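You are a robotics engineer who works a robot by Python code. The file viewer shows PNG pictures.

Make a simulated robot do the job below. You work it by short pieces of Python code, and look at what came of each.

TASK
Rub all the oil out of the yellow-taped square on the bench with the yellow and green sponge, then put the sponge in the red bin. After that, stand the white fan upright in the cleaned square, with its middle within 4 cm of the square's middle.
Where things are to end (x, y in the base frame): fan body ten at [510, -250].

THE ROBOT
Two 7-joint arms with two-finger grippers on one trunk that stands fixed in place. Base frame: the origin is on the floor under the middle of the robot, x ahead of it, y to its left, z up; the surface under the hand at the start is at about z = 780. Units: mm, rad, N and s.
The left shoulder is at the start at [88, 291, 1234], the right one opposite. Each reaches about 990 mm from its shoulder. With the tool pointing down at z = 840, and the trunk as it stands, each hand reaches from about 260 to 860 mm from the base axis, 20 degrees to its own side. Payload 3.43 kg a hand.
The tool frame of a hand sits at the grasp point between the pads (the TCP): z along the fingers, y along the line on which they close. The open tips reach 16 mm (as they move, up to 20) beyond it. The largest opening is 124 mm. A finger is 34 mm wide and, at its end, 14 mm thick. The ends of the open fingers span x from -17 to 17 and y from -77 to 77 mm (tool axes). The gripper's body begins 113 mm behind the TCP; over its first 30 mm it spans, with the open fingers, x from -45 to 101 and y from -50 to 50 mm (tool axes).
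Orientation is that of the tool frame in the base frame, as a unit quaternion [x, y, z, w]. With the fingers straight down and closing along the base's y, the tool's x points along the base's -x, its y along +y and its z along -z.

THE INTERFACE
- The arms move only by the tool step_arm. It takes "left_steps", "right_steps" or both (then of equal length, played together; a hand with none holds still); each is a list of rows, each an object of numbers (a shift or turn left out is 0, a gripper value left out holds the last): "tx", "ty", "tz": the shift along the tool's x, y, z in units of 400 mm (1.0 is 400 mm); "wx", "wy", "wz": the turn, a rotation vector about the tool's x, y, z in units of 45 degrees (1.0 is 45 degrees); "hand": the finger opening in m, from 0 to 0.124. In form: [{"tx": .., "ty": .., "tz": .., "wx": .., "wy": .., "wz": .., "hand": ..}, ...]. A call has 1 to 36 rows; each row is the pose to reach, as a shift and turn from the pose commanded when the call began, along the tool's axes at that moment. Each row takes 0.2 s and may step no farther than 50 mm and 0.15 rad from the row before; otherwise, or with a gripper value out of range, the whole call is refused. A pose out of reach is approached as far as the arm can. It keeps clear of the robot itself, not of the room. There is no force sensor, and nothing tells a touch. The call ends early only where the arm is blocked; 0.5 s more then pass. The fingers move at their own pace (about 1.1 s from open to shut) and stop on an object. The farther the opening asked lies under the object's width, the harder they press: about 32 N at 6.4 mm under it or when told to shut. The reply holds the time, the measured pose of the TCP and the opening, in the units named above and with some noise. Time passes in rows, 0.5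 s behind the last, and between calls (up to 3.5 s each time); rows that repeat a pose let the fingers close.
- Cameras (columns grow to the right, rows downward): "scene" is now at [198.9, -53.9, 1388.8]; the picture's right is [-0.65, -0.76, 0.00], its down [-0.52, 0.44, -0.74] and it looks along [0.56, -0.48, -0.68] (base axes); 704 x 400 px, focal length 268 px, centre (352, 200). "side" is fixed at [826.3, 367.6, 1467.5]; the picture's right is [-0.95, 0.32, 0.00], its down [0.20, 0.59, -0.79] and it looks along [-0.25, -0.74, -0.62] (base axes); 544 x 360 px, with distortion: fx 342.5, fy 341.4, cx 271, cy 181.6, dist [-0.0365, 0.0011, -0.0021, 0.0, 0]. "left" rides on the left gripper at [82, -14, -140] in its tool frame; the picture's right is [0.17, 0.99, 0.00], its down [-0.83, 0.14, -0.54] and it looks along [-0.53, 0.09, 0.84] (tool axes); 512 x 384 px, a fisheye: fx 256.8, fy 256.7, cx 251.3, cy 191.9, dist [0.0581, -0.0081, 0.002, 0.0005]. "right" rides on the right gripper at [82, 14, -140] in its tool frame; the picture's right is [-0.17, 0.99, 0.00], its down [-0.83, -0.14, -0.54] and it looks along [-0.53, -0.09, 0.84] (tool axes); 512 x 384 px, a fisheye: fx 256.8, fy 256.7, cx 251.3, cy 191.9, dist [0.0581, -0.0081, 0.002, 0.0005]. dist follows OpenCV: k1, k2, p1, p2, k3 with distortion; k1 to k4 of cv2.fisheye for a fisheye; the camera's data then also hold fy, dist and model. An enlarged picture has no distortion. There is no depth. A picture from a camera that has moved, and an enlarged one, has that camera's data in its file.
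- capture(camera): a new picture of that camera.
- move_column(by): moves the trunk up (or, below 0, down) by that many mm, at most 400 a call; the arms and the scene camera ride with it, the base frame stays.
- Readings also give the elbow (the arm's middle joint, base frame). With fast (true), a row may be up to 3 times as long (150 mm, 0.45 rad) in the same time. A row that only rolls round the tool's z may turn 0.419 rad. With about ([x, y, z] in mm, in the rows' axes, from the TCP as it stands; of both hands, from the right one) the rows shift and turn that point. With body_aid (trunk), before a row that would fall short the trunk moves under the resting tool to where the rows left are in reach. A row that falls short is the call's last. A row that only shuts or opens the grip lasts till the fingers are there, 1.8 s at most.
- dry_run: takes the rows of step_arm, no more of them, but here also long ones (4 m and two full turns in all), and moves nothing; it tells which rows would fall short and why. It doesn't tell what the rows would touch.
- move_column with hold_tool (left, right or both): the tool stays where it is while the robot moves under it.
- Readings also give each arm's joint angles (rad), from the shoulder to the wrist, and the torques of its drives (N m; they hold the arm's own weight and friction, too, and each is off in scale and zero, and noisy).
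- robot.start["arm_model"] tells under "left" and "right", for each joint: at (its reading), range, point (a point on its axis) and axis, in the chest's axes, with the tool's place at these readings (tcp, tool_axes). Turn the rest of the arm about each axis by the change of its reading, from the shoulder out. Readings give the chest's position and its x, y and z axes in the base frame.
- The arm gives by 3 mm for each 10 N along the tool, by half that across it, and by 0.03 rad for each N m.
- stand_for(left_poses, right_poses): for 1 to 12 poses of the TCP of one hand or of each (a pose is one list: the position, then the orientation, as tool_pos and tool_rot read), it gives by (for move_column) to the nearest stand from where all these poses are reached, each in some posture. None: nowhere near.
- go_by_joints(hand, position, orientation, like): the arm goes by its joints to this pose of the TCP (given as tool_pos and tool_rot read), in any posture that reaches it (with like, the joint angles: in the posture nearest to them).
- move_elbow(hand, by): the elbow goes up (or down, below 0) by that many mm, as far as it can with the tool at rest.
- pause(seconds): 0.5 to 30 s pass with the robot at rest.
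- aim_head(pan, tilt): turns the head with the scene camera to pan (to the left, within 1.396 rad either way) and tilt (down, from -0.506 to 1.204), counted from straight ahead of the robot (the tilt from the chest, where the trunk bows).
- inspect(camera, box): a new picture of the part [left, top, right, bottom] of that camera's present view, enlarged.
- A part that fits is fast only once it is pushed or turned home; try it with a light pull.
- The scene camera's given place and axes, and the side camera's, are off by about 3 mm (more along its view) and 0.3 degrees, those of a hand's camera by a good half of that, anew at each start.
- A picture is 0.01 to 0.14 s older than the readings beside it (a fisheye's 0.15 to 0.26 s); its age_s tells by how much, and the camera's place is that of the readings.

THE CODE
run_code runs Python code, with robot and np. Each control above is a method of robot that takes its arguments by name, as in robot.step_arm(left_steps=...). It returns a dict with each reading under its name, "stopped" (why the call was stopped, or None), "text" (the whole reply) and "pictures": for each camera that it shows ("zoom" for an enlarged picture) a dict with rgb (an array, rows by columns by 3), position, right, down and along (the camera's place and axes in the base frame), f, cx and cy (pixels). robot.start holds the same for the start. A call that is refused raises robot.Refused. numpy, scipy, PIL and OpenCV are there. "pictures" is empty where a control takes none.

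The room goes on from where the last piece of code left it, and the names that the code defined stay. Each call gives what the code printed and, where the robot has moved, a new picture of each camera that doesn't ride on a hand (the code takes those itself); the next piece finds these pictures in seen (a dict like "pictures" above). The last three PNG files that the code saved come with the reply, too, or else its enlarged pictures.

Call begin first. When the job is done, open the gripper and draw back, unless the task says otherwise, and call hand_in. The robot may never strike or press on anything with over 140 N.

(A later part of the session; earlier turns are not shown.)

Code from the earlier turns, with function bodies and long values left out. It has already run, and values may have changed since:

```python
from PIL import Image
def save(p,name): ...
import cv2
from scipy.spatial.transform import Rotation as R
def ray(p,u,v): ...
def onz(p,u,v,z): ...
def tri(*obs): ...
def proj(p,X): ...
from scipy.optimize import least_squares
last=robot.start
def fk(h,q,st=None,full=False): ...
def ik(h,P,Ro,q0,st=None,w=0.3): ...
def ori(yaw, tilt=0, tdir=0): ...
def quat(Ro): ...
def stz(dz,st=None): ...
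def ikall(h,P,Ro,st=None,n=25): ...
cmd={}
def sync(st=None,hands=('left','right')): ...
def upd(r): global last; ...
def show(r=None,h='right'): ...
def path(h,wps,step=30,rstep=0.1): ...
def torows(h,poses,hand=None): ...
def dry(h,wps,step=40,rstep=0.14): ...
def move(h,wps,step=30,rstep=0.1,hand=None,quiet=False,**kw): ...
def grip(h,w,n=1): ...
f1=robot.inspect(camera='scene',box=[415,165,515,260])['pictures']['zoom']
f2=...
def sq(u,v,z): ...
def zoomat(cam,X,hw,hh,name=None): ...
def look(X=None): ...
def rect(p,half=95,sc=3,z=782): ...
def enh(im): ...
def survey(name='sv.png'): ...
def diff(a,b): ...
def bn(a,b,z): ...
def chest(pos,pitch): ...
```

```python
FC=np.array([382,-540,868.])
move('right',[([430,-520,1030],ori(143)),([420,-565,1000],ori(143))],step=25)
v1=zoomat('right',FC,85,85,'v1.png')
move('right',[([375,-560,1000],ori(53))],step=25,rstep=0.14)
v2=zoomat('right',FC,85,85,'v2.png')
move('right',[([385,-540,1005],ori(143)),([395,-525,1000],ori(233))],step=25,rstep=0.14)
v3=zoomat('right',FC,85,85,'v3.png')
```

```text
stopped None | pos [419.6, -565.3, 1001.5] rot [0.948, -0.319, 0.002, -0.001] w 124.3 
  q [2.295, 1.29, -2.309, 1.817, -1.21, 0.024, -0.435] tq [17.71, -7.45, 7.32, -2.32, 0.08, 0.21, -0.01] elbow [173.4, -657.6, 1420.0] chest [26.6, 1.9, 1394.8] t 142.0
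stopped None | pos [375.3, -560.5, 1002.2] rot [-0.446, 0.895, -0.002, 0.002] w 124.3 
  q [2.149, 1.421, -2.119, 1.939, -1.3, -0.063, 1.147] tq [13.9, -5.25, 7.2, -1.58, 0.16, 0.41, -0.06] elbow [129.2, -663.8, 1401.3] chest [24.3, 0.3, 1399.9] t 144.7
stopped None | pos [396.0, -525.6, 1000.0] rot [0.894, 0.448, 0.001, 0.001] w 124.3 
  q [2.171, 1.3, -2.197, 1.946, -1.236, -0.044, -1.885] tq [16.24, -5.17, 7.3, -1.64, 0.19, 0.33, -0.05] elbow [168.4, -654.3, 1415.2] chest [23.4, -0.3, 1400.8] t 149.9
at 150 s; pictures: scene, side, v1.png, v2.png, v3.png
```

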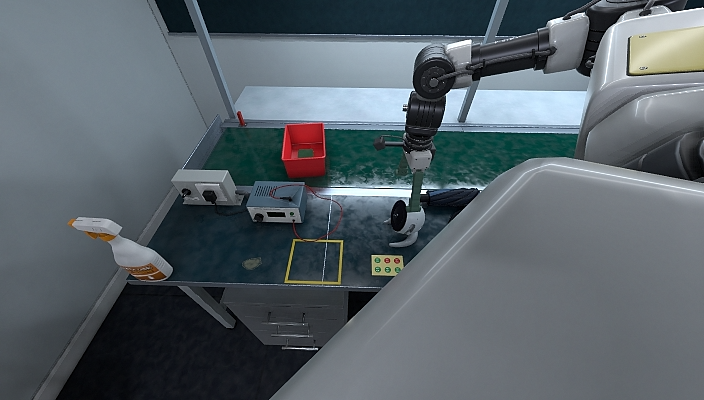

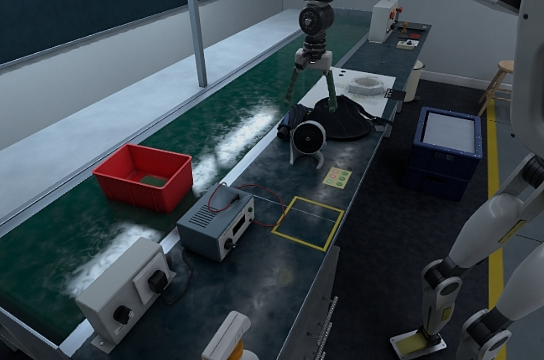

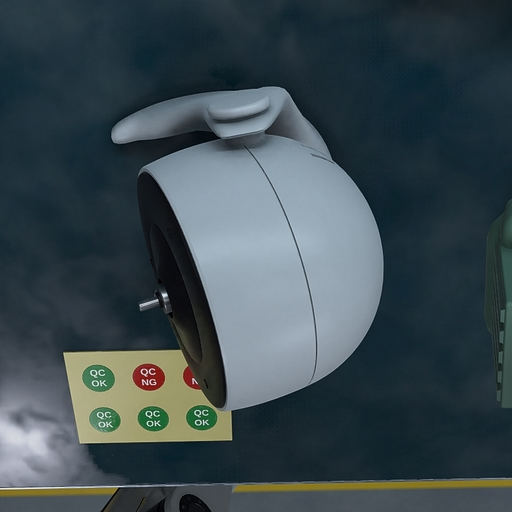

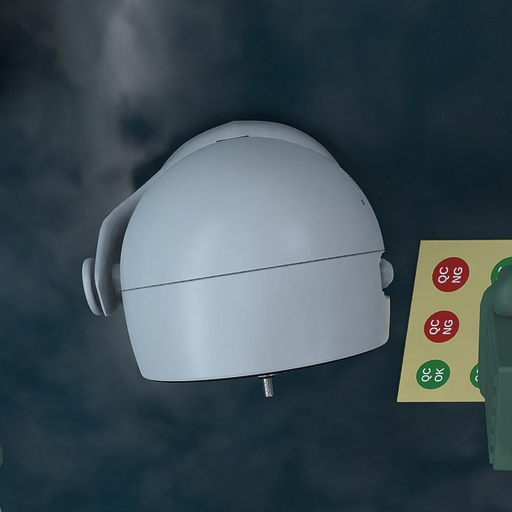

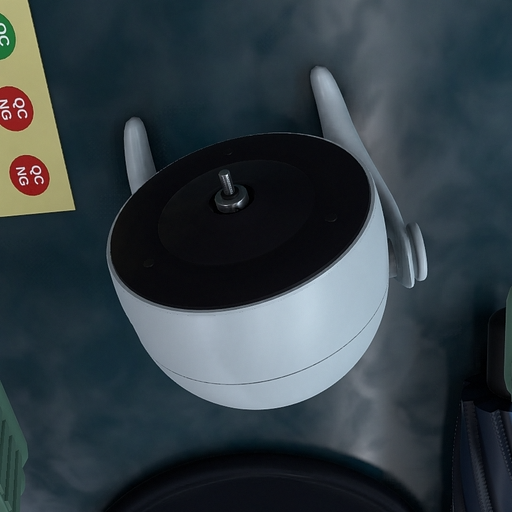

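```python
print('shaft tip',tri((v1,140,307),(v2,269,395),(v3,225,173)))
print('shaft base',tri((v1,160,301),(v3,231,195)))
print('foot far',tri((v1,113,134),(v3,318,68)))
print('foot near',tri((v3,133,119),(f2,390,224),(f1,252,337)))
print('pivot cap',tri((v1,240,106),(v2,85,287),(v3,424,251)))
print('knob',tri((v2,388,273),(f2,314,157),(f1,383,255)))
def circ(c,yaw,pit,r,n=720):
    a=np.array([np.cos(yaw)*np.cos(pit),np.sin(yaw)*np.cos(pit),np.sin(pit)]); b=np.array([-np.sin(yaw),np.cos(yaw),0]); d=np.cross(a,b)
    t=np.linspace(0,2*np.pi,n)[:,None]; return c+r*(np.cos(t)*b+np.sin(t)*d),a
rim=[(v3,[(108,250),(120,212),(160,172),(220,143),(280,133),(335,143),(368,175),(372,210),(345,258),(290,294),(220,311),(160,308),(120,285)]),(v1,[(141,170),(165,195),(190,255),(212,320),(226,380),(225,408)]),(v2,[(145,378),(200,381),(270,373),(340,359),(385,344)])]
seam=[(v3,[(160,365),(200,382),(250,383),(310,367),(360,335),(383,305)]),(v1,[(246,148),(275,192),(300,257),(315,320),(315,370)]),(v2,[(124,290),(200,279),(280,266),(340,257),(382,251)])]
def res(x):
    c=x[:3]; out=[]
    P1,a=circ(c,x[3],x[4],x[5]); P2,_=circ(c+a*x[6],x[3],x[4],x[7])
    for P,obs in ((P1,seam),(P2,rim)):
        for p,pts in obs:
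            uv=proj(p,P)
            for q in pts:
                d=np.linalg.norm(uv-q,axis=1); i=np.argmin(d); t=uv[(i+1)%719]-uv[i-1]; t/=np.linalg.norm(t)
                out.append((q[0]-uv[i,0])*t[1]-(q[1]-uv[i,1])*t[0])
    return np.array(out)
s=least_squares(res,[382,-540,870,1.0,0.3,50,40,45],x_scale=[1,1,1,.02,.02,1,1,1]); print(s.x,np.degrees(s.x[3:5]),np.abs(s.fun).mean())
HC=s.x[:3]; hy,hp_=s.x[3:5]; A=circ(HC,hy,hp_,1)[1]; Bv=np.array([-np.sin(hy),np.cos(hy),0]); Dv=np.cross(A,Bv)
def loc(X): X=np.array(X)-HC; return np.array([X@A,X@Bv,X@Dv]).round(1)
print('pivot',loc(tri((v1,240,106),(v2,85,287),(v3,424,251))[0]),'knob',loc(tri((v2,388,273),(f2,314,157),(f1,383,255))[0]),'tip',loc(tri((v1,140,307),(v2,269,395),(v3,225,173))[0]))
for p,pts in ((v1,[(383,260),(370,205),(360,345),(340,168)]),(v2,[(250,137),(165,172),(335,165),(122,260),(380,235)]),(v3,[(255,409),(190,390),(330,385),(388,280)])):
    for q in pts:
        o,d=ray(p,*q); X=o+d*((HC-o)@d); print(q,np.linalg.norm(X-HC).round(1),loc(X))
```

```text
shaft tip (array([ 408.9, -501.5,  884.9]), [0.7, 2.2, 2.6])
shaft base (array([ 403. , -507.3,  881. ]), [1.3, 1.3])
foot far (array([ 453.3, -514.2,  770.4]), [1.2, 1.2])
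foot near (array([ 379.3, -464.7,  791.2]), [2.3, 2.3, 3.1])
pivot cap (array([ 434.4, -585.4,  863.5]), [3.4, 3.3, 2.5])
knob (array([ 343.1, -499.6,  862.8]), [1.3, 3.3, 4.3])
[ 378.87 -541.6   866.93    0.95    0.33   55.54   35.33   52.51] [54.54 19.12] 1.832364992522995
pivot [ -4.4 -70.6  -2.1] knob [11.4 53.5 -8.3] tip [53.2 -1.2  0.6]
(383, 260) 50.9 [-44.9   1.1  23.9]
(370, 205) 52.1 [-46.  -19.7  14.6]
(360, 345) 52.3 [-26.4  30.6  33.3]
(340, 168) 52.6 [-39.  -34.9   5.2]
(250, 137) 51.5 [-50.4   6.8   8.1]
(165, 172) 53.1 [-43.9 -28.2   9.9]
(335, 165) 51.3 [-34.2  37.5   7.3]
(122, 260) 55.1 [-14.1 -52.   11.8]
(380, 235) 51.9 [-4.9 51.1  7.5]
(255, 409) 53.0 [-32.8   8.6  40.8]
(190, 390) 52.7 [-21.9  34.   33.7]
(330, 385) 53.3 [-30.7 -24.1  36.3]
(388, 280) 55.1 [ -2.1 -54.   10.6]
at 150 s; pictures: none, as the robot has not moved
```

```python
ro=np.radians(35)
zt=-(np.sin(ro)*Bv+np.cos(ro)*Dv); xt=A.copy(); yt=np.cross(zt,xt)
Rf=np.stack([xt,yt,zt],1); print(Rf,np.linalg.det(Rf))
G=HC-2*A
pre=G-115*zt; print(pre)
T=np.array([507,-250.5,0]); Ah=np.array([np.cos(hy),np.sin(hy),0])
mid=HC+6*Ah-7*Bv; sh=T-mid; sh[2]=0; print('shift',sh)
dry('right',[(pre+[0,0,40],Rf),(pre,Rf),(G,Rf),(G+[0,0,60],Rf),(G+sh+[0,0,60],Rf),(G+sh,Rf),(pre+sh,Rf)])
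```

```text
[[ 0.55  0.56  0.62]
 [ 0.77 -0.63 -0.11]
 [ 0.33  0.54 -0.77]] 0.9999999999999999
[ 306.14 -530.02  955.28]
shift [118.95 290.28   0.  ]
every row is in reach
at 150 s; pictures: scene, side
```

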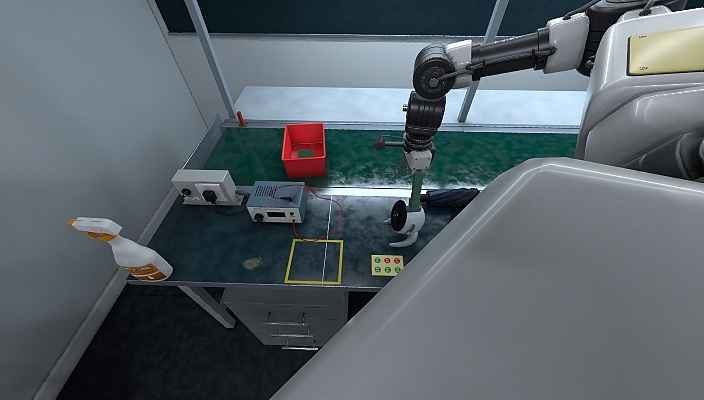

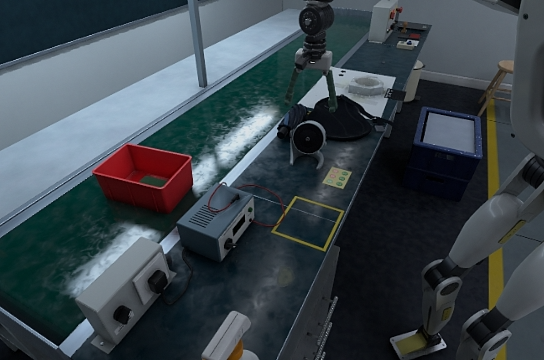

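```python
move('right',[(pre+[0,0,40],Rf),(pre,Rf)],step=15,rstep=0.08)
def overlay(p,name,extra=None):
    im=np.asarray(p['rgb']).astype(np.uint8).copy()
    for P in (circ(HC,hy,hp_,53.5,90)[0],circ(HC+A*36,hy,hp_,50.5,90)[0]):
        for u,v in proj(p,P): cv2.circle(im,(int(round(u)),int(round(v))),1,(255,60,60),-1)
    Image.fromarray(im).save(name)
w1=zoomat('right',HC,110,110); overlay(w1,'w1.png')
w2=zoomat('side',HC+[0,0,20],54,36); overlay(w2,'w2.png')
w0=robot.capture(camera='right')['pictures']['right']; save(w0,'h.png')
```

```text
stopped None | pos [306.0, -529.8, 956.4] rot [0.856, 0.39, 0.279, 0.19] w 124.3 
  q [2.335, 2.334, -2.562, 2.349, -0.443, -0.656, -2.899] tq [-3.87, -6.79, 5.71, 5.64, 1.16, 0.53, -0.01] elbow [-169.9, -581.6, 1257.0] chest [24.0, -0.1, 1400.3] t 153.1
at 153 s; pictures: scene, side, w1.png, w2.png, h.png
```

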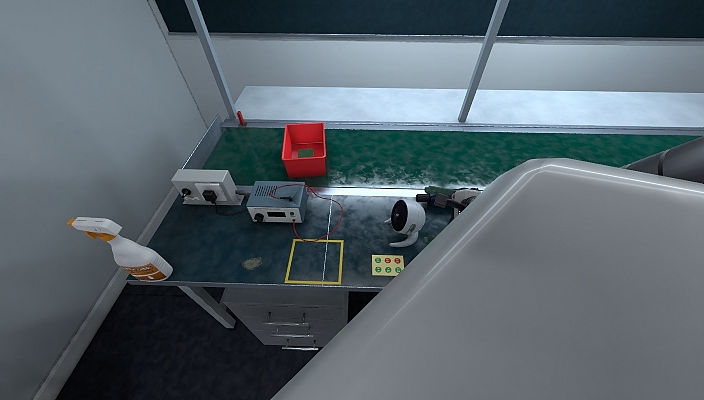

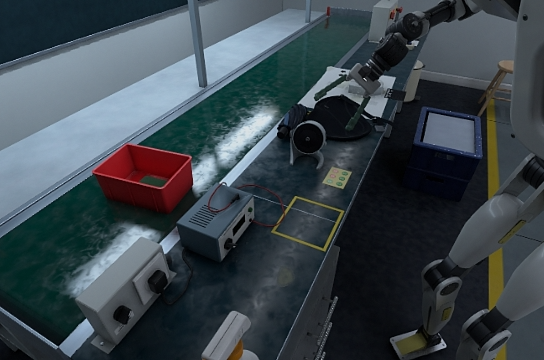

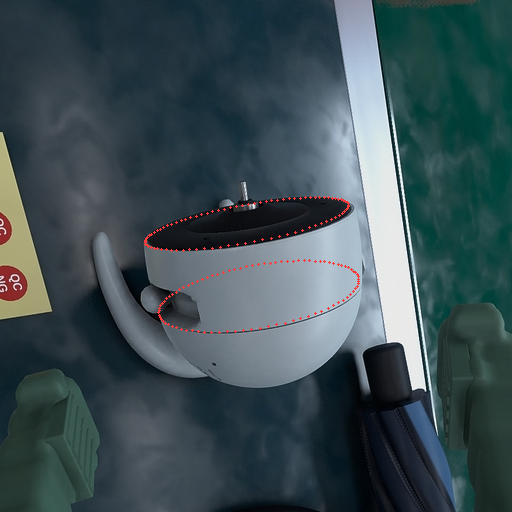

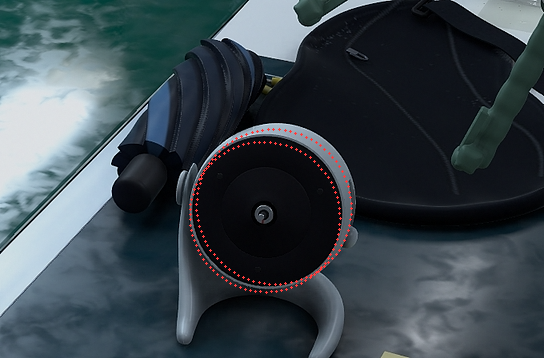

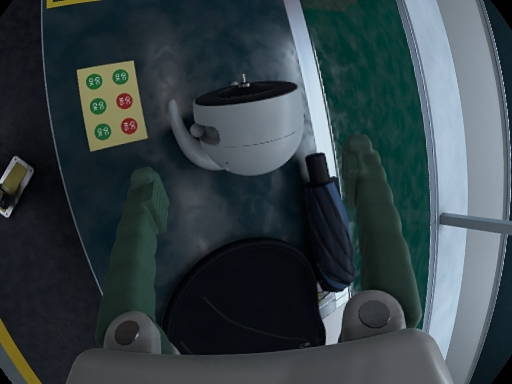

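```python
move('right',[(G-60*zt,Rf)],step=10)
w3=zoomat('right',HC,100,100); overlay(w3,'w1.png')
w4=zoomat('side',HC+[0,0,10],54,36); overlay(w4,'w2.png')
def tl(X): return (Rf.T@(np.array(X)-G)).round(1)
print('knob',tl(tri((w1,153,298),(v2,381,272),(f1,383,255),(f2,314,159))[0]),tri((w1,153,298),(v2,381,272),(f1,383,255),(f2,314,159)))
print('foot tip',tl(tri((w1,101,238),(v3,133,124),(f1,256,337))[0]))
for uv in [(113,290),(130,325),(155,350)]:
    print([tl(onz(w1,*uv,z)) for z in (795,805)])
dry('right',[(G,Rf),(G+[0,0,60],Rf),(G+sh+[0,0,60],Rf),(G+sh,Rf),(pre+sh,Rf)])
```

```text
stopped None | pos [332.6, -532.7, 926.8] rot [0.86, 0.385, 0.278, 0.189] w 124.3 
  q [2.655, 2.56, -2.559, 2.248, -0.738, -0.7, -3.009] tq [-2.48, -9.14, 5.31, 6.16, 1.09, 0.52, -0.06] elbow [-158.1, -517.2, 1150.6] chest [25.5, 0.3, 1398.5] t 154.5
knob [ 12.7 -48.8 -21.7] (array([ 344. , -500.2,  860.8]), [1.4, 0.6, 3.7, 3.3])
foot tip [ 35.5 -89.3  48.2]
[array([  6.1, -87.6,  33.3]), array([  8.6, -84.3,  23.8])]
[array([-15.3, -82.4,  28. ]), array([-12.1, -79.2,  18.6])]
[array([-33.8, -71.6,  27.6]), array([-30.1, -68.8,  18.3])]
right hand would fall short: row 1, 2, 3, 5, 6, 7, 8, 9, 10, 11, 12, 13, 14, 15, 16, 17 (row 1: joint 2, 3, 7 at its end (1 is at the shoulder); short by 27.0 mm and 0.0 rad; another posture of the arm reaches the last pose; with body_aid the robot looks for a place from which the rows are in reach)
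at 154 s; pictures: scene, side, w1.png, w2.png
```

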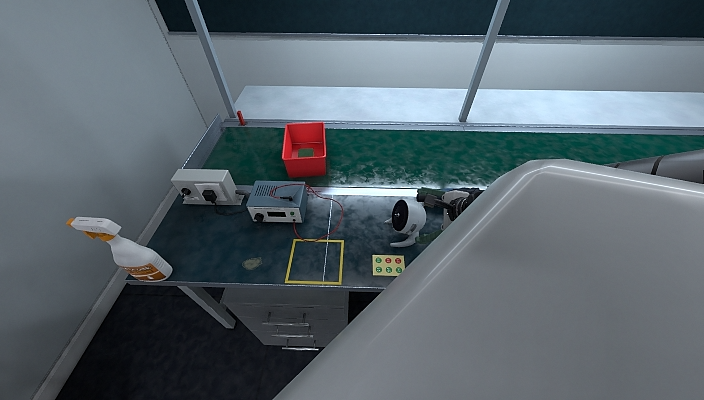

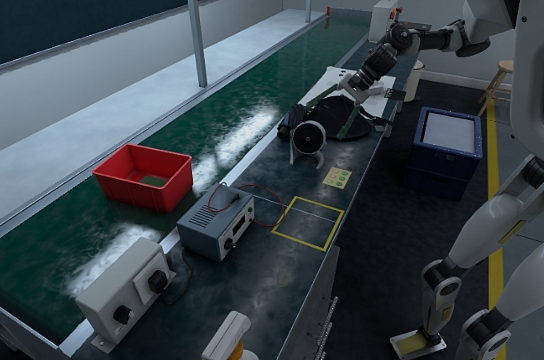

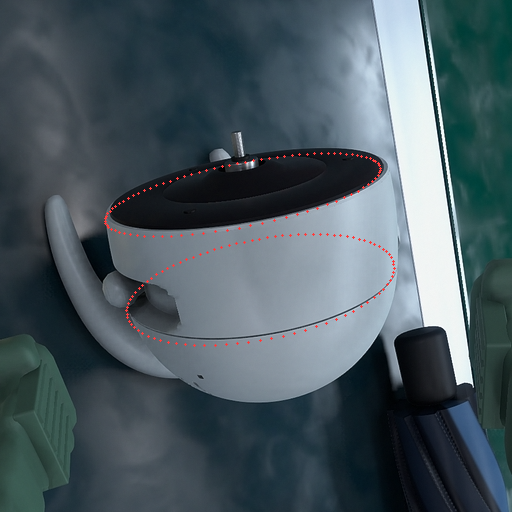

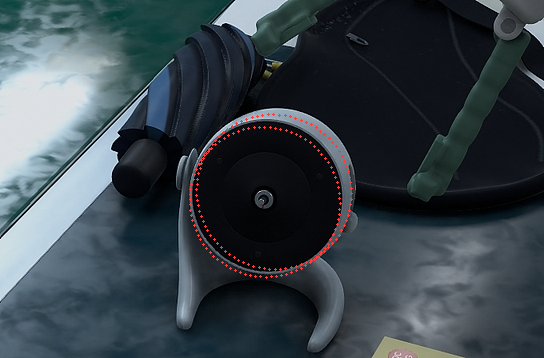

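```python
move('right',[(pre,Rf)],step=12)
Rf2=Rf@np.diag([-1,-1,1])
for nm,st in [('now',last),('-150',chest([70.5,0,1243.6],31.4))]:
  for rn,Ro in (('front',Rf),('back',Rf2)):
    for pn,P in (('G',G),('place',G+sh)):
        for q in ikall('right',P,Ro,st,20): print(nm,rn,pn,q,fk('right',q,st,True)[2][3])
```

```text
stopped None | pos [299.3, -529.8, 971.1] rot [0.86, 0.385, 0.278, 0.188] w 124.3 
  q [2.386, 2.426, -2.442, 2.407, -0.654, -0.656, -2.824] tq [-3.99, -6.19, 5.35, 4.97, 1.21, 0.44, -0.02] elbow [-184.1, -562.0, 1235.3] chest [25.5, 0.2, 1396.3] t 155.9
now front G [ 0.41  1.48 -1.21  2.04  0.28 -0.64 -2.63] [  61.98 -671.58 1328.52]
now front G [-0.05  0.15  0.77  2.   -1.   -0.83  2.78] [ -66.17 -369.16 1028.66]
now front G [ 1.03 -0.33  1.63  2.01  0.92 -1.55 -0.3 ] [ 289.49 -194.65 1107.6 ]
now front G [ 1.75  0.44  2.57  1.98  1.29 -0.97 -1.95] [ 379.   -470.57 1320.05]
now front place [ 0.21  0.17 -0.51  1.97  0.87 -1.11  1.94] [  33.95 -338.96 1007.22]
now front place [ 1.21  0.75 -1.64  1.98 -0.65 -1.28 -1.79] [ 279.78 -530.41 1199.54]
now back G [ 0.99 -0.31  1.56  1.99  1.14 -1.56  2.69] [ 281.84 -204.59 1098.03]
now back G [ 0.17  1.47 -0.95  2.04  0.26 -0.64  0.49] [  53.86 -671.13 1324.16]
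now back G [ 2.97  1.71  2.57  2.04  0.24 -0.63  0.45] [  35.54 -669.5  1315.3 ]
now back G [ 1.26 -0.25  2.26  2.01 -0.91 -1.55 -2.21] [ 340.08 -219.03 1152.27]
now back G [-0.27  0.5   0.46  2.03 -0.65 -0.71 -0.11] [-114.78 -486.43 1097.88]
now back G [-1.15  1.98 -0.02  2.03  0.65 -0.71  0.76] [ 200.45 -643.72 1374.79]
now back place [ 0.48  0.59 -0.98  1.98  0.68 -1.27 -0.44] [ 119.25 -482.97 1063.71]
-150 front G [ 0.54 -0.06  0.79  2.43  0.99 -1.98  0.65] [ 107.55 -291.63  847.56]
-150 front G [-0.47  0.89  0.85  2.43 -0.9  -0.64 -2.49] [ -91.48 -605.67 1098.92]
-150 front G [ 0.63  1.95 -1.21  2.43  0.29 -0.63 -2.47] [  88.88 -659.35 1348.99]
-150 front G [ 1.71 -0.2   2.13  2.43 -0.64 -1.98  0.67] [ 431.31 -239.55 1064.96]
-150 front G [ 2.7   0.79  2.29  2.43  1.16 -0.64 -2.46] [ 310.07 -582.56 1353.97]
-150 front place [ 2.43  0.13 -2.5   2.43 -1.28 -0.88 -0.09] [ 461.03 -320.54 1326.77]
-150 back G [-0.47  0.89  0.85  2.43 -0.91 -0.64  0.65] [ -91.85 -604.99 1097.83]
-150 back G [ 0.66  1.95 -1.23  2.43  0.28 -0.63  0.67] [  85.62 -659.86 1347.37]
-150 back G [ 0.54 -0.06  0.79  2.43  0.99 -1.98 -2.49] [ 107.72 -291.43  847.57]
-150 back G [ 1.71 -0.2   2.14  2.43 -0.64 -1.98 -2.47] [ 431.94 -240.31 1066.02]
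-150 back place [ 0.73  0.65 -0.73  2.43  0.09 -1.73 -0.04] [ 170.34 -506.67  923.77]
-150 back place [-1.15  2.54  0.66  2.43  1.44 -1.74 -0.05] [ 409.8  -492.8  1165.74]
at 156 s; pictures: scene, side
```

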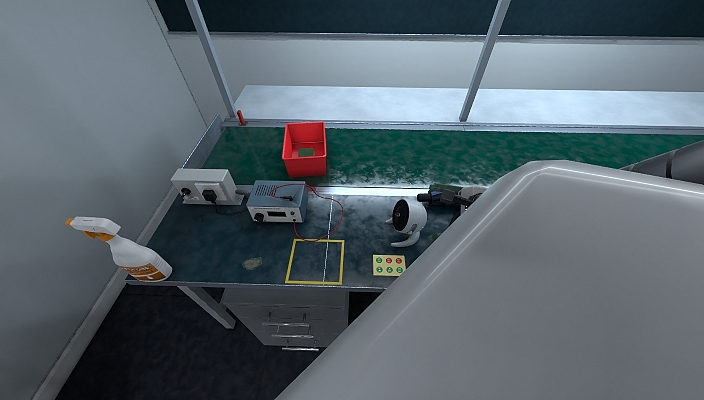

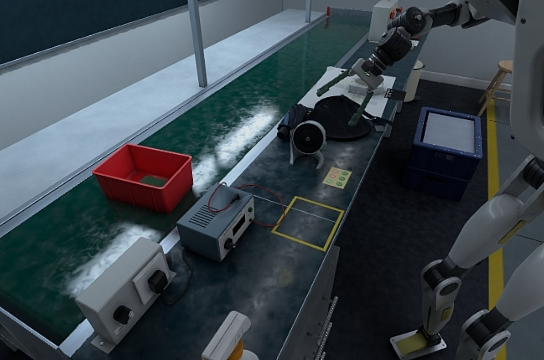

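```python
sync()
qa=np.array(last['right_joint angles'])
S1=np.array([330,-600,1060.])
qs,e=ik('right',S1,Rf,qa); print(qs,e)
q1,e=ik('right',S1,Rf,np.array([0.6,1.5,-1.1,2.2,0.0,-0.6,-2.6])); print(q1,e)
for s in np.linspace(0,1,9):
    p,r_,pts=fk('right',qs+(q1-qs)*s,full=True); print(p,r_[:,2],pts[3])
q=q1
for P in (pre,G,G+[0,0,60],G+sh/2+[0,0,60],G+sh+[0,0,60],G+sh,pre+sh):
    q,e=ik('right',P,Rf,q); print(P,q,round(e,1),fk('right',q,full=True)[2][3])
dry('right',[(S1,Rf)])
```

```text
[ 2.29  2.24 -2.02  2.36 -0.96 -0.43 -2.48] 0.0008018674050546835
[ 0.66  2.09 -1.35  2.36  0.14 -0.41 -2.38] 0.00037376587056112885
[ 330. -600. 1060.] [ 0.62 -0.11 -0.77] [-146.9  -611.15 1291.06]
[ 317.54 -617.24 1064.74] [ 0.61 -0.15 -0.77] [-157.08 -615.6  1335.84]
[ 310.06 -630.25 1070.88] [ 0.61 -0.19 -0.77] [-157.38 -619.79 1380.55]
[ 307.44 -638.25 1076.71] [ 0.61 -0.21 -0.77] [-148.27 -623.72 1423.07]
[ 308.99 -640.81 1080.64] [ 0.61 -0.21 -0.77] [-130.67 -627.41 1461.53]
[ 313.55 -637.85 1081.42] [ 0.61 -0.21 -0.76] [-105.87 -630.85 1494.29]
[ 319.62 -629.61 1078.29] [ 0.62 -0.19 -0.77] [ -75.42 -634.06 1520.1 ]
[ 325.61 -616.7  1071.04] [ 0.62 -0.15 -0.77] [ -41.1  -637.04 1538.11]
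[ 330. -600. 1060.] [ 0.62 -0.11 -0.77] [  -4.77 -639.8  1547.86]
[ 306.14 -530.02  955.28] [ 0.56  1.74 -1.55  2.36  0.54 -0.67 -2.76] 0.0 [  36.9  -675.47 1422.84]
[ 377.77 -543.14  866.28] [ 0.65  1.49 -1.48  2.04  0.3  -0.64 -2.62] 0.0 [  68.61 -671.73 1331.78]
[ 377.77 -543.14  926.28] [ 0.7   1.62 -1.43  2.19  0.18 -0.67 -2.55] 0.0 [  53.04 -676.75 1381.71]
[ 437.25 -398.    926.28] [ 0.86  1.27 -1.33  2.26 -0.21 -1.1  -2.35] 0.0 [ 126.91 -648.45 1270.2 ]
[ 496.72 -252.87  926.28] [ 0.56  0.68 -0.8   2.14 -0.29 -1.45 -2.74] 0.0 [ 143.1  -515.26 1091.86]
[ 496.72 -252.87  866.28] [ 0.8   0.77 -1.28  2.    0.04 -1.32 -2.7 ] 0.0 [ 190.96 -537.76 1131.98]
[ 425.09 -239.74  955.28] [ 0.8   0.84 -1.29  2.35  0.02 -1.61 -2.66] 0.0 [ 183.36 -557.04 1147.41]
every row is in reach
at 156 s; pictures: scene, side
```

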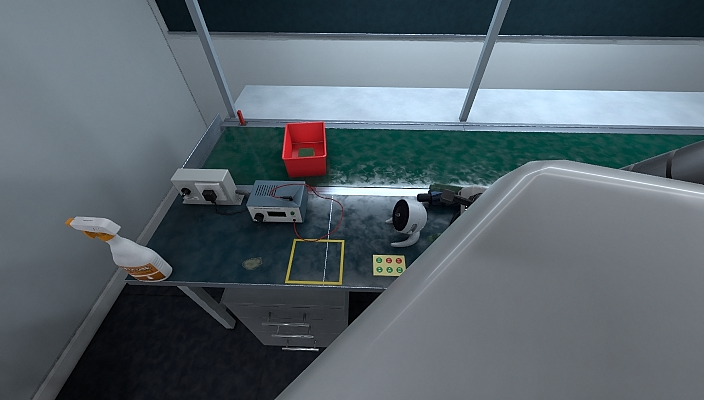

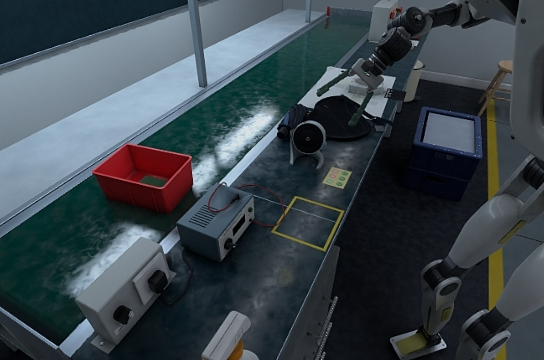

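```python
move('right',[(S1,Rf)],step=20)
try:
    r=upd(robot.go_by_joints(hand='right',position=S1.tolist(),orientation=quat(Rf),like=q1.tolist())); show(); sync()
except robot.Refused as ex: print(ex)
G=HC-4.5*A-2*zt; pre=G-113*zt
dry('right',[(pre,Rf),(G,Rf),(G+[0,0,60],Rf),(G+sh+[0,0,60],Rf),(G+sh,Rf),(pre+sh,Rf)],step=25)
```

```text
stopped None | pos [328.7, -597.5, 1058.0] rot [0.86, 0.386, 0.275, 0.19] w 124.3 
  q [2.176, 2.206, -2.007, 2.36, -0.86, -0.435, -2.473] tq [-1.52, -5.22, 6.97, 0.81, 1.31, 0.25, -0.04] elbow [-144.1, -618.1, 1317.9] chest [26.5, -0.1, 1397.4] t 158.1
stopped None | pos [332.0, -600.7, 1058.9] rot [0.858, 0.387, 0.277, 0.192] w 124.3 
  q [0.654, 2.084, -1.356, 2.36, 0.134, -0.414, -2.391] tq [3.96, 17.22, 3.95, -1.14, 1.34, 0.24, -0.08] elbow [-7.9, -640.4, 1546.3] chest [25.4, 0.3, 1399.1] t 163.5
every row is in reach
at 163 s; pictures: scene, side
```

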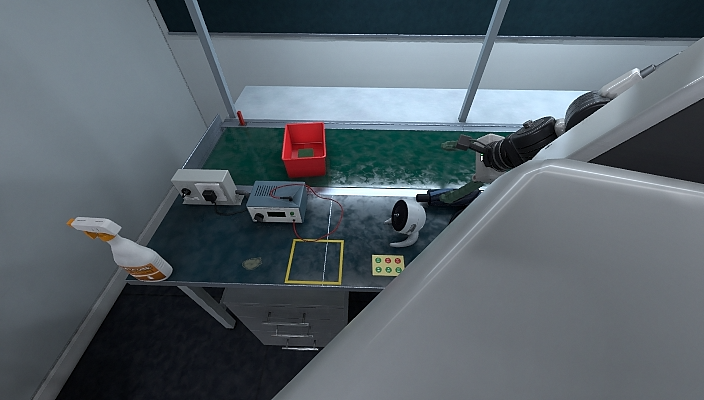

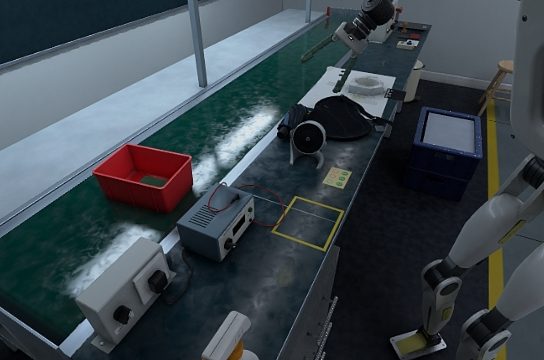

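```python
move('right',[(pre,Rf)],step=15)
print('err',np.array(last['right_tool_pos'])-pre)
if np.linalg.norm(np.array(last['right_tool_pos'])-pre)<6:
    move('right',[(G-55*zt,Rf)],step=10)
print('tool-frame pos',tl(last['right_tool_pos']), np.degrees(R.from_matrix(Rf.T@R.from_quat(last['right_tool_rot']).as_matrix()).as_rotvec()))
w3=zoomat('right',HC,130,130); overlay(w3,'w1.png')
w4=zoomat('side',HC+[0,0,10],54,36); overlay(w4,'w2.png')
dry('right',[(G,Rf),(G+[0,0,60],Rf),(G+sh+[0,0,60],Rf),(G+sh,Rf),(pre+sh,Rf)],step=25)
```

```text
stopped None | pos [302.3, -529.5, 956.3] rot [0.858, 0.387, 0.278, 0.191] w 124.3 
  q [0.609, 1.737, -1.625, 2.358, 0.548, -0.667, -2.777] tq [3.45, 17.62, 2.47, 3.34, 1.24, 0.4, -0.06] elbow [33.2, -677.7, 1422.4] chest [25.2, 0.1, 1399.1] t 165.6
err [-2.47  2.44  1.84]
stopped None | pos [338.6, -536.6, 909.7] rot [0.858, 0.387, 0.278, 0.191] w 124.3 
  q [0.635, 1.609, -1.557, 2.203, 0.424, -0.67, -2.691] tq [5.63, 17.62, 3.47, 3.28, 1.16, 0.42, -0.02] elbow [50.5, -677.1, 1378.1] chest [25.3, 0.1, 1399.1] t 167.2
tool-frame pos [  0.3  -2.4 -56.8] [-0.06  0.16 -0.05]
every row is in reach
at 167 s; pictures: scene, side, w1.png, w2.png
```

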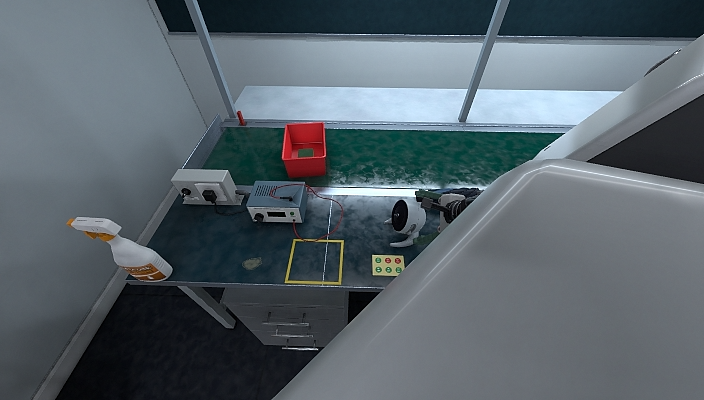

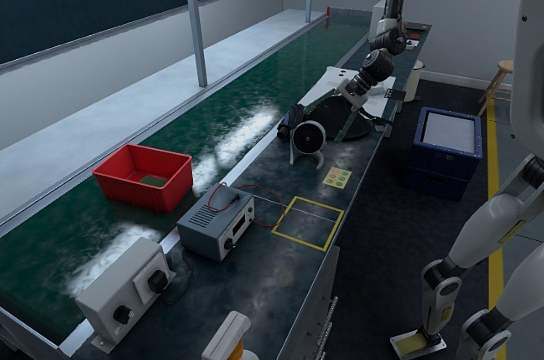

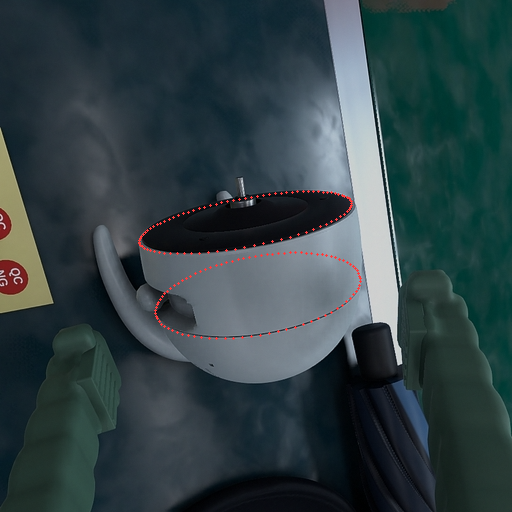

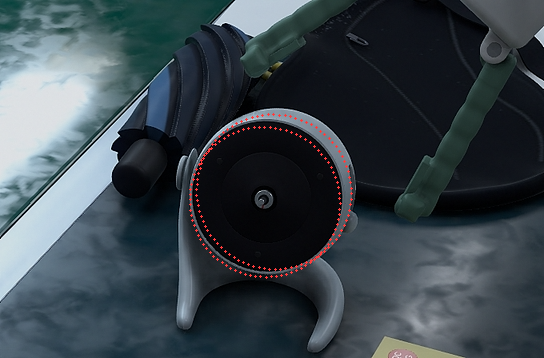

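```python
sync(hands=('right',))
move('right',[(G-50*zt+0.5*yt,Rf),(G-25*zt+0.5*yt,Rf)],step=6)
print('tool-frame pos',tl(last['right_tool_pos']))
w3=zoomat('right',HC,150,150); overlay(w3,'w1.png')
w4=zoomat('side',HC+[0,0,0],54,36); save(w4,'w2.png')
```

```text
stopped None | pos [357.8, -543.9, 886.8] rot [0.858, 0.387, 0.278, 0.191] w 124.3 
  q [0.653, 1.548, -1.527, 2.11, 0.356, -0.651, -2.648] tq [6.81, 17.69, 3.92, 3.43, 1.3, 0.3, -0.04] elbow [59.3, -674.3, 1355.4] chest [25.2, 0.2, 1399.1] t 168.9
tool-frame pos [ -2.3   0.4 -26.2]
at 169 s; pictures: scene, side, w1.png, w2.png
```

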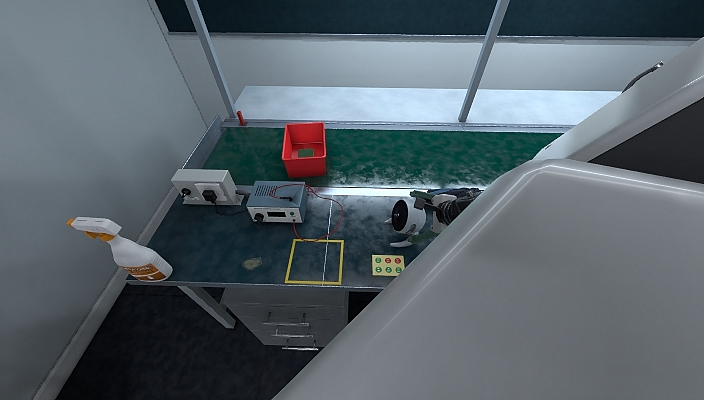

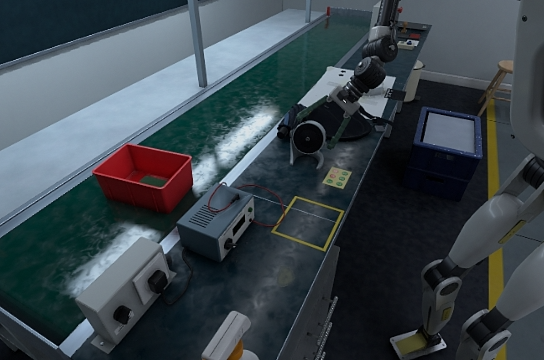

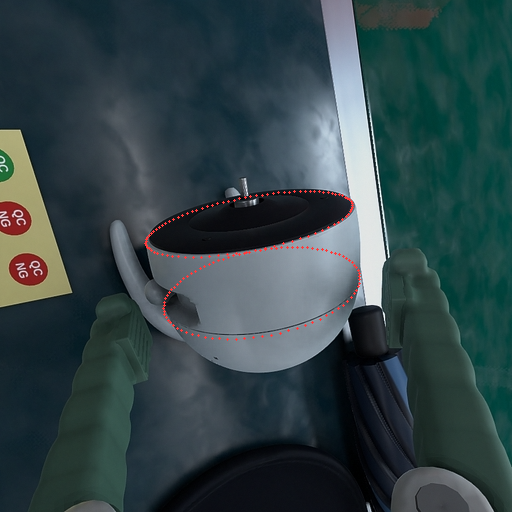

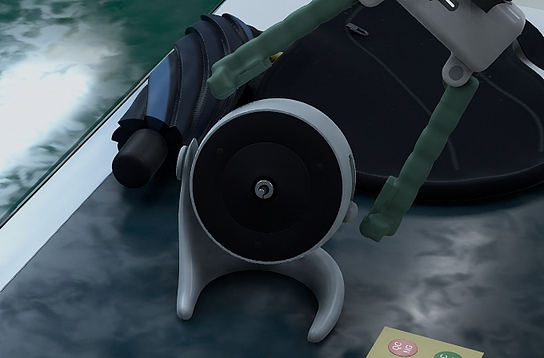

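```python
move('right',[(G+1.5*xt+1*zt+0.3*yt,Rf)],step=5)
print('tool-frame pos',tl(last['right_tool_pos']))
w3=zoomat('right',HC,160,160); save(w3,'w1.png')
w4=zoomat('side',HC+[0,0,-10],48,32); save(w4,'w2.png')
w5=zoomat('scene',HC+[0,0,-20],58,33); save(w5,'w3.png')
```

```text
stopped None | pos [377.0, -544.8, 867.1] rot [0.858, 0.389, 0.276, 0.189] w 124.3 
  q [0.667, 1.491, -1.504, 2.033, 0.304, -0.635, -2.62] tq [8.96, 17.76, 5.08, 1.79, 1.45, 0.27, 0.01] elbow [70.0, -670.9, 1335.6] chest [24.8, -0.6, 1399.9] t 170.4
tool-frame pos [1.1 1.1 1.1]
at 170 s; pictures: scene, side, w1.png, w2.png, w3.png
```

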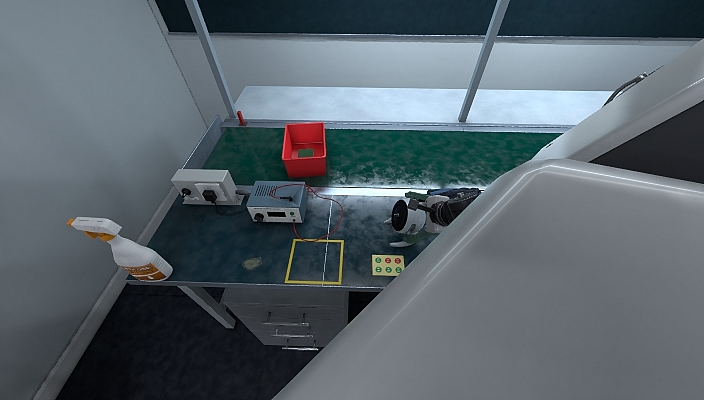

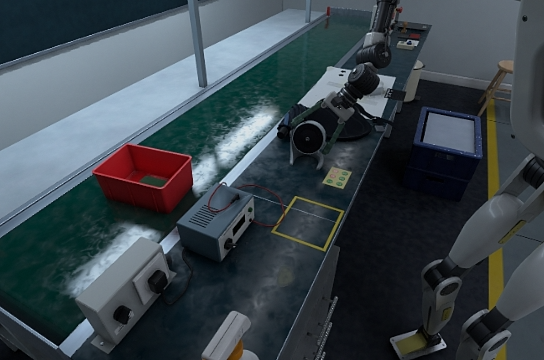

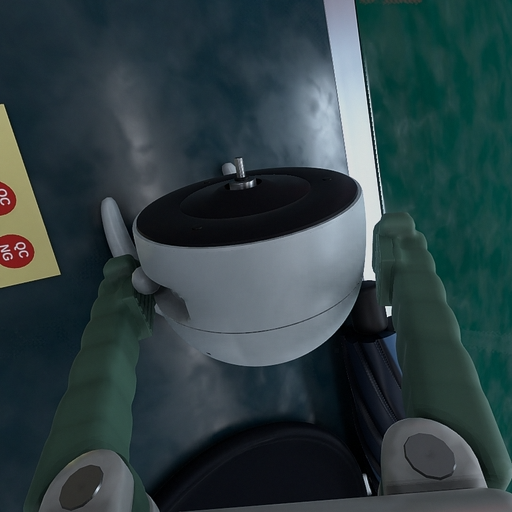

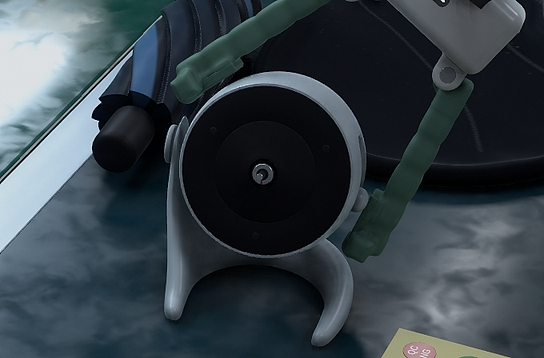

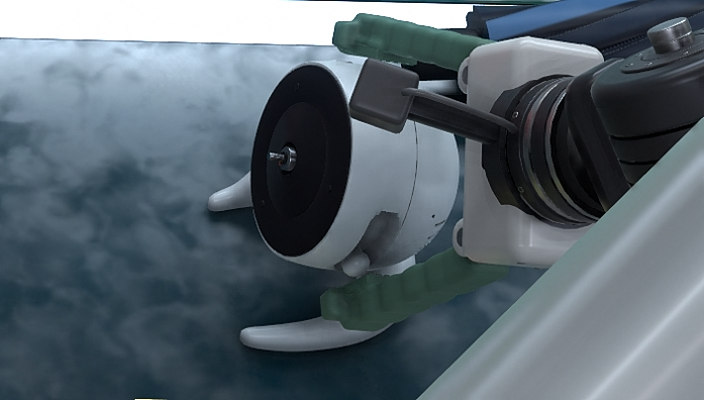

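```python
grip('right',0.114); grip('right',0.108); 
w3=zoomat('right',HC,160,160); save(w3,'w0.png')
grip('right',0.103); grip('right',0.094); grip('right',0.094,2)
hold1=robot.capture(camera='right')['pictures']['right']
w3=zoomat('right',HC,160,160); save(w3,'w1.png')
w4=zoomat('side',HC+[0,0,-10],48,32); save(w4,'w2.png')
```

```text
stopped None | pos [375.9, -545.0, 867.2] rot [0.861, 0.385, 0.274, 0.187] w 117.7 
  q [0.67, 1.494, -1.501, 2.037, 0.288, -0.634, -2.604] tq [9.21, 18.22, 5.08, 0.48, 1.58, -0.07, 0.04] elbow [68.5, -672.7, 1335.7] chest [25.0, -0.5, 1399.9] t 171.2
stopped None | pos [375.0, -543.5, 868.3] rot [0.862, 0.387, 0.273, 0.181] w 116.6 
  q [0.675, 1.501, -1.497, 2.039, 0.264, -0.62, -2.588] tq [8.14, 17.88, 4.8, -0.66, 1.55, -0.48, -0.13] elbow [68.0, -672.3, 1336.2] chest [24.6, -0.1, 1400.0] t 172.0
stopped None | pos [374.9, -543.4, 868.3] rot [0.862, 0.387, 0.273, 0.181] w 116.6 
  q [0.675, 1.501, -1.497, 2.039, 0.265, -0.62, -2.59] tq [8.35, 18.0, 4.86, -1.03, 1.53, -0.49, -0.12] elbow [68.0, -672.3, 1336.2] chest [24.5, -0.1, 1399.9] t 172.4
stopped None | pos [374.9, -543.5, 868.3] rot [0.862, 0.388, 0.273, 0.18] w 116.6 
  q [0.675, 1.501, -1.497, 2.039, 0.265, -0.62, -2.59] tq [8.07, 17.6, 4.7, -0.96, 1.34, -0.53, -0.09] elbow [68.0, -672.3, 1336.2] chest [24.6, -0.1, 1399.9] t 172.8
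stopped None | pos [374.9, -543.5, 868.3] rot [0.862, 0.388, 0.273, 0.18] w 116.6 
  q [0.675, 1.501, -1.497, 2.039, 0.265, -0.62, -2.59] tq [8.6, 17.67, 4.82, -1.06, 1.47, -0.48, -0.11] elbow [68.0, -672.3, 1336.2] chest [24.6, -0.1, 1399.9] t 173.3
at 173 s; pictures: scene, side, w0.png, w1.png, w2.png
```

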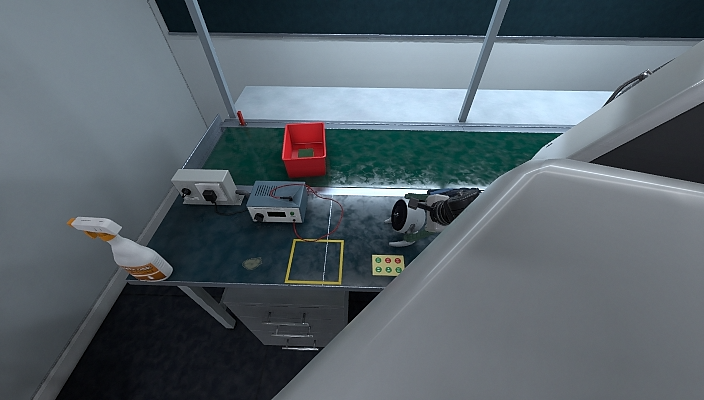

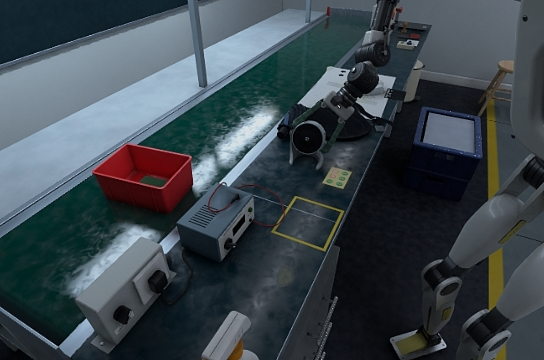

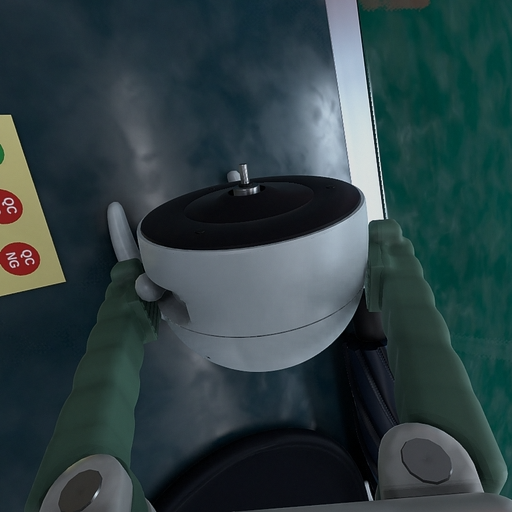

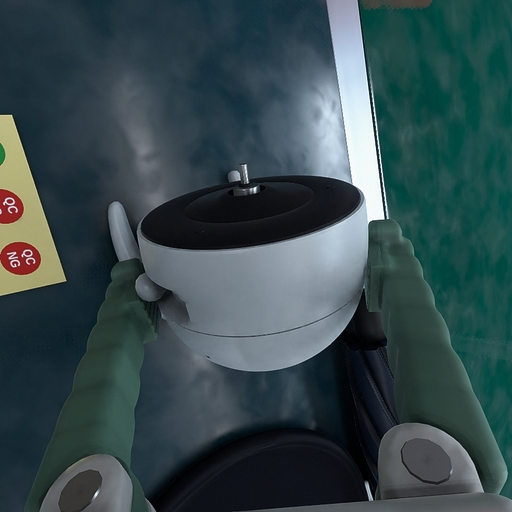

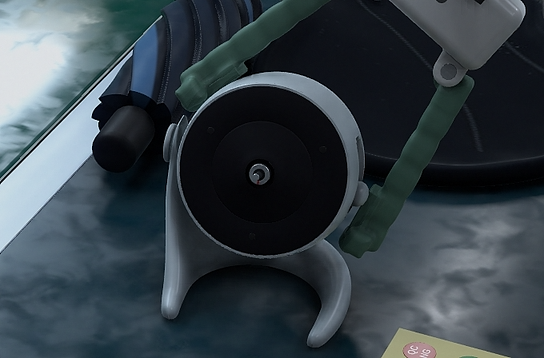

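```python
K=np.array([344,-500.2,860.8])
x1=zoomat('right',K-[0,0,10],42,42,'x1.png')
x2=zoomat('side',HC,45,30,'x2.png')
x3=zoomat('scene',K,30,17,'x3.png')
```

```text
at 173 s; pictures: x1.png, x2.png, x3.png
```

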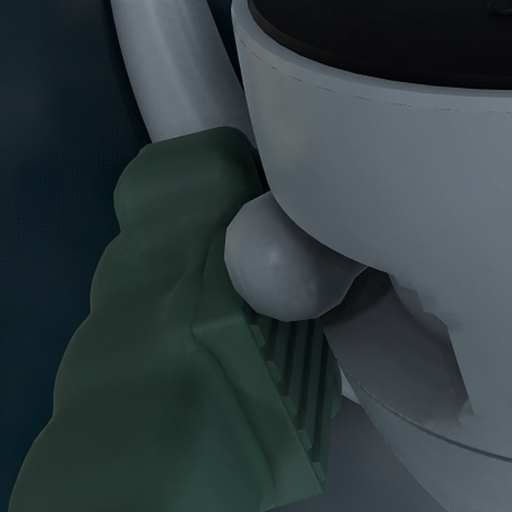

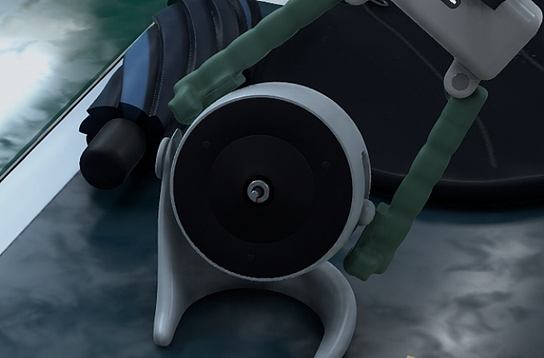

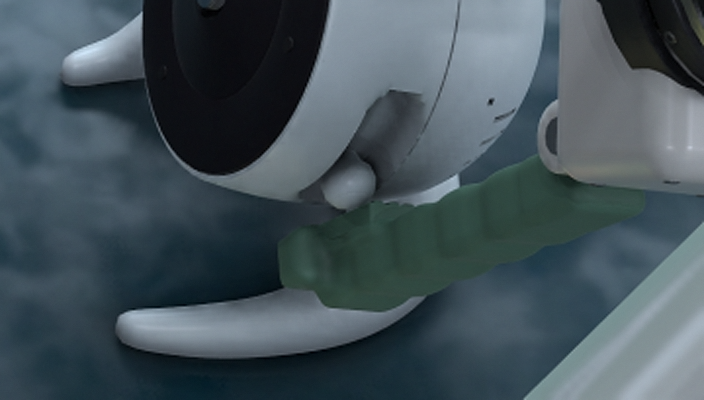

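```python
Pt=np.array(last['right_tool_pos']); Rt=R.from_quat(last['right_tool_rot']).as_matrix()
def intool(p,u,v,z):
    o,d=ray(p,u,v); o=Rt.T@(o-Pt); d=Rt.T@d; return (o+d*(z-o[2])/d[2]).round(1)
for z in (-18,-22,-26):
    print(z,'pad corners',intool(x1,247,312,z),intool(x1,322,492,z),'knob',intool(x1,285,258,z),'knob edge',intool(x1,225,258,z))
X,e=tri((x1,285,258),(x3,348,183),(x2,362,213)); print('knob',X,e,Rt.T@(X-Pt))
X,e=tri((x1,285,258),(x3,348,183)); print('knob',X,e,Rt.T@(X-Pt))
print('head',Rt.T@(HC-Pt))
```

```text
-18 pad corners [  9.1 -55.3 -18. ] [-16.5 -56.  -18. ] knob [ 14.9 -48.9 -18. ] knob edge [ 15.9 -55.1 -18. ]
-22 pad corners [ 11.4 -53.1 -22. ] [-13.3 -53.7 -22. ] knob [ 17.  -46.9 -22. ] knob edge [ 18.1 -52.9 -22. ]
-26 pad corners [ 13.8 -50.9 -26. ] [-10.1 -51.5 -26. ] knob [ 19.2 -44.9 -26. ] knob edge [ 20.2 -50.6 -26. ]
knob [ 345.3 -498.   867.7] [1.3, 2.5, 1.9] [ 18.41 -46.06 -22.06]
knob [ 345.  -496.9  873. ] [1.2, 1.2] [ 20.84 -44.16 -26.52]
head [3.18 0.35 3.31]
at 173 s; pictures: none, as the robot has not moved
```

```python
Pc,Rc=cmd['right']; Pg=Pc.copy(); Rgr=Rc.copy()
move('right',[(Pc+[0,0,12],Rc)],step=3)
upd(robot.pause(seconds=1.0)); show()
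hold2=robot.capture(camera='right')['pictures']['right']
a=np.asarray(hold1['rgb']).astype(np.uint8); b=np.asarray(hold2['rgb']).astype(np.uint8)
Image.fromarray(cv2.resize(np.hstack([a[40:300,120:400],b[40:300,120:400]]),None,fx=2,fy=2,interpolation=cv2.INTER_CUBIC)).save('cmp.png')
w4=zoomat('side',HC+[0,0,-20],48,32); save(w4,'w2.png')
```

```text
stopped None | pos [377.3, -544.6, 879.3] rot [0.859, 0.388, 0.274, 0.19] w 107.9 
  q [0.675, 1.517, -1.491, 2.068, 0.274, -0.649, -2.606] tq [9.4, 18.26, 5.2, 2.75, 1.56, 0.41, 0.01] elbow [67.0, -673.9, 1342.6] chest [24.9, -0.2, 1398.6] t 174.7
stopped None | pos [377.3, -544.8, 879.5] rot [0.859, 0.388, 0.274, 0.19] w 107.9 
  q [0.675, 1.517, -1.491, 2.068, 0.274, -0.649, -2.606] tq [9.02, 17.78, 4.98, 2.83, 1.68, 0.39, -0.04] elbow [63.7, -670.9, 1347.2] chest [24.7, -0.1, 1398.6] t 175.7
at 176 s; pictures: scene, side, cmp.png, w2.png
```

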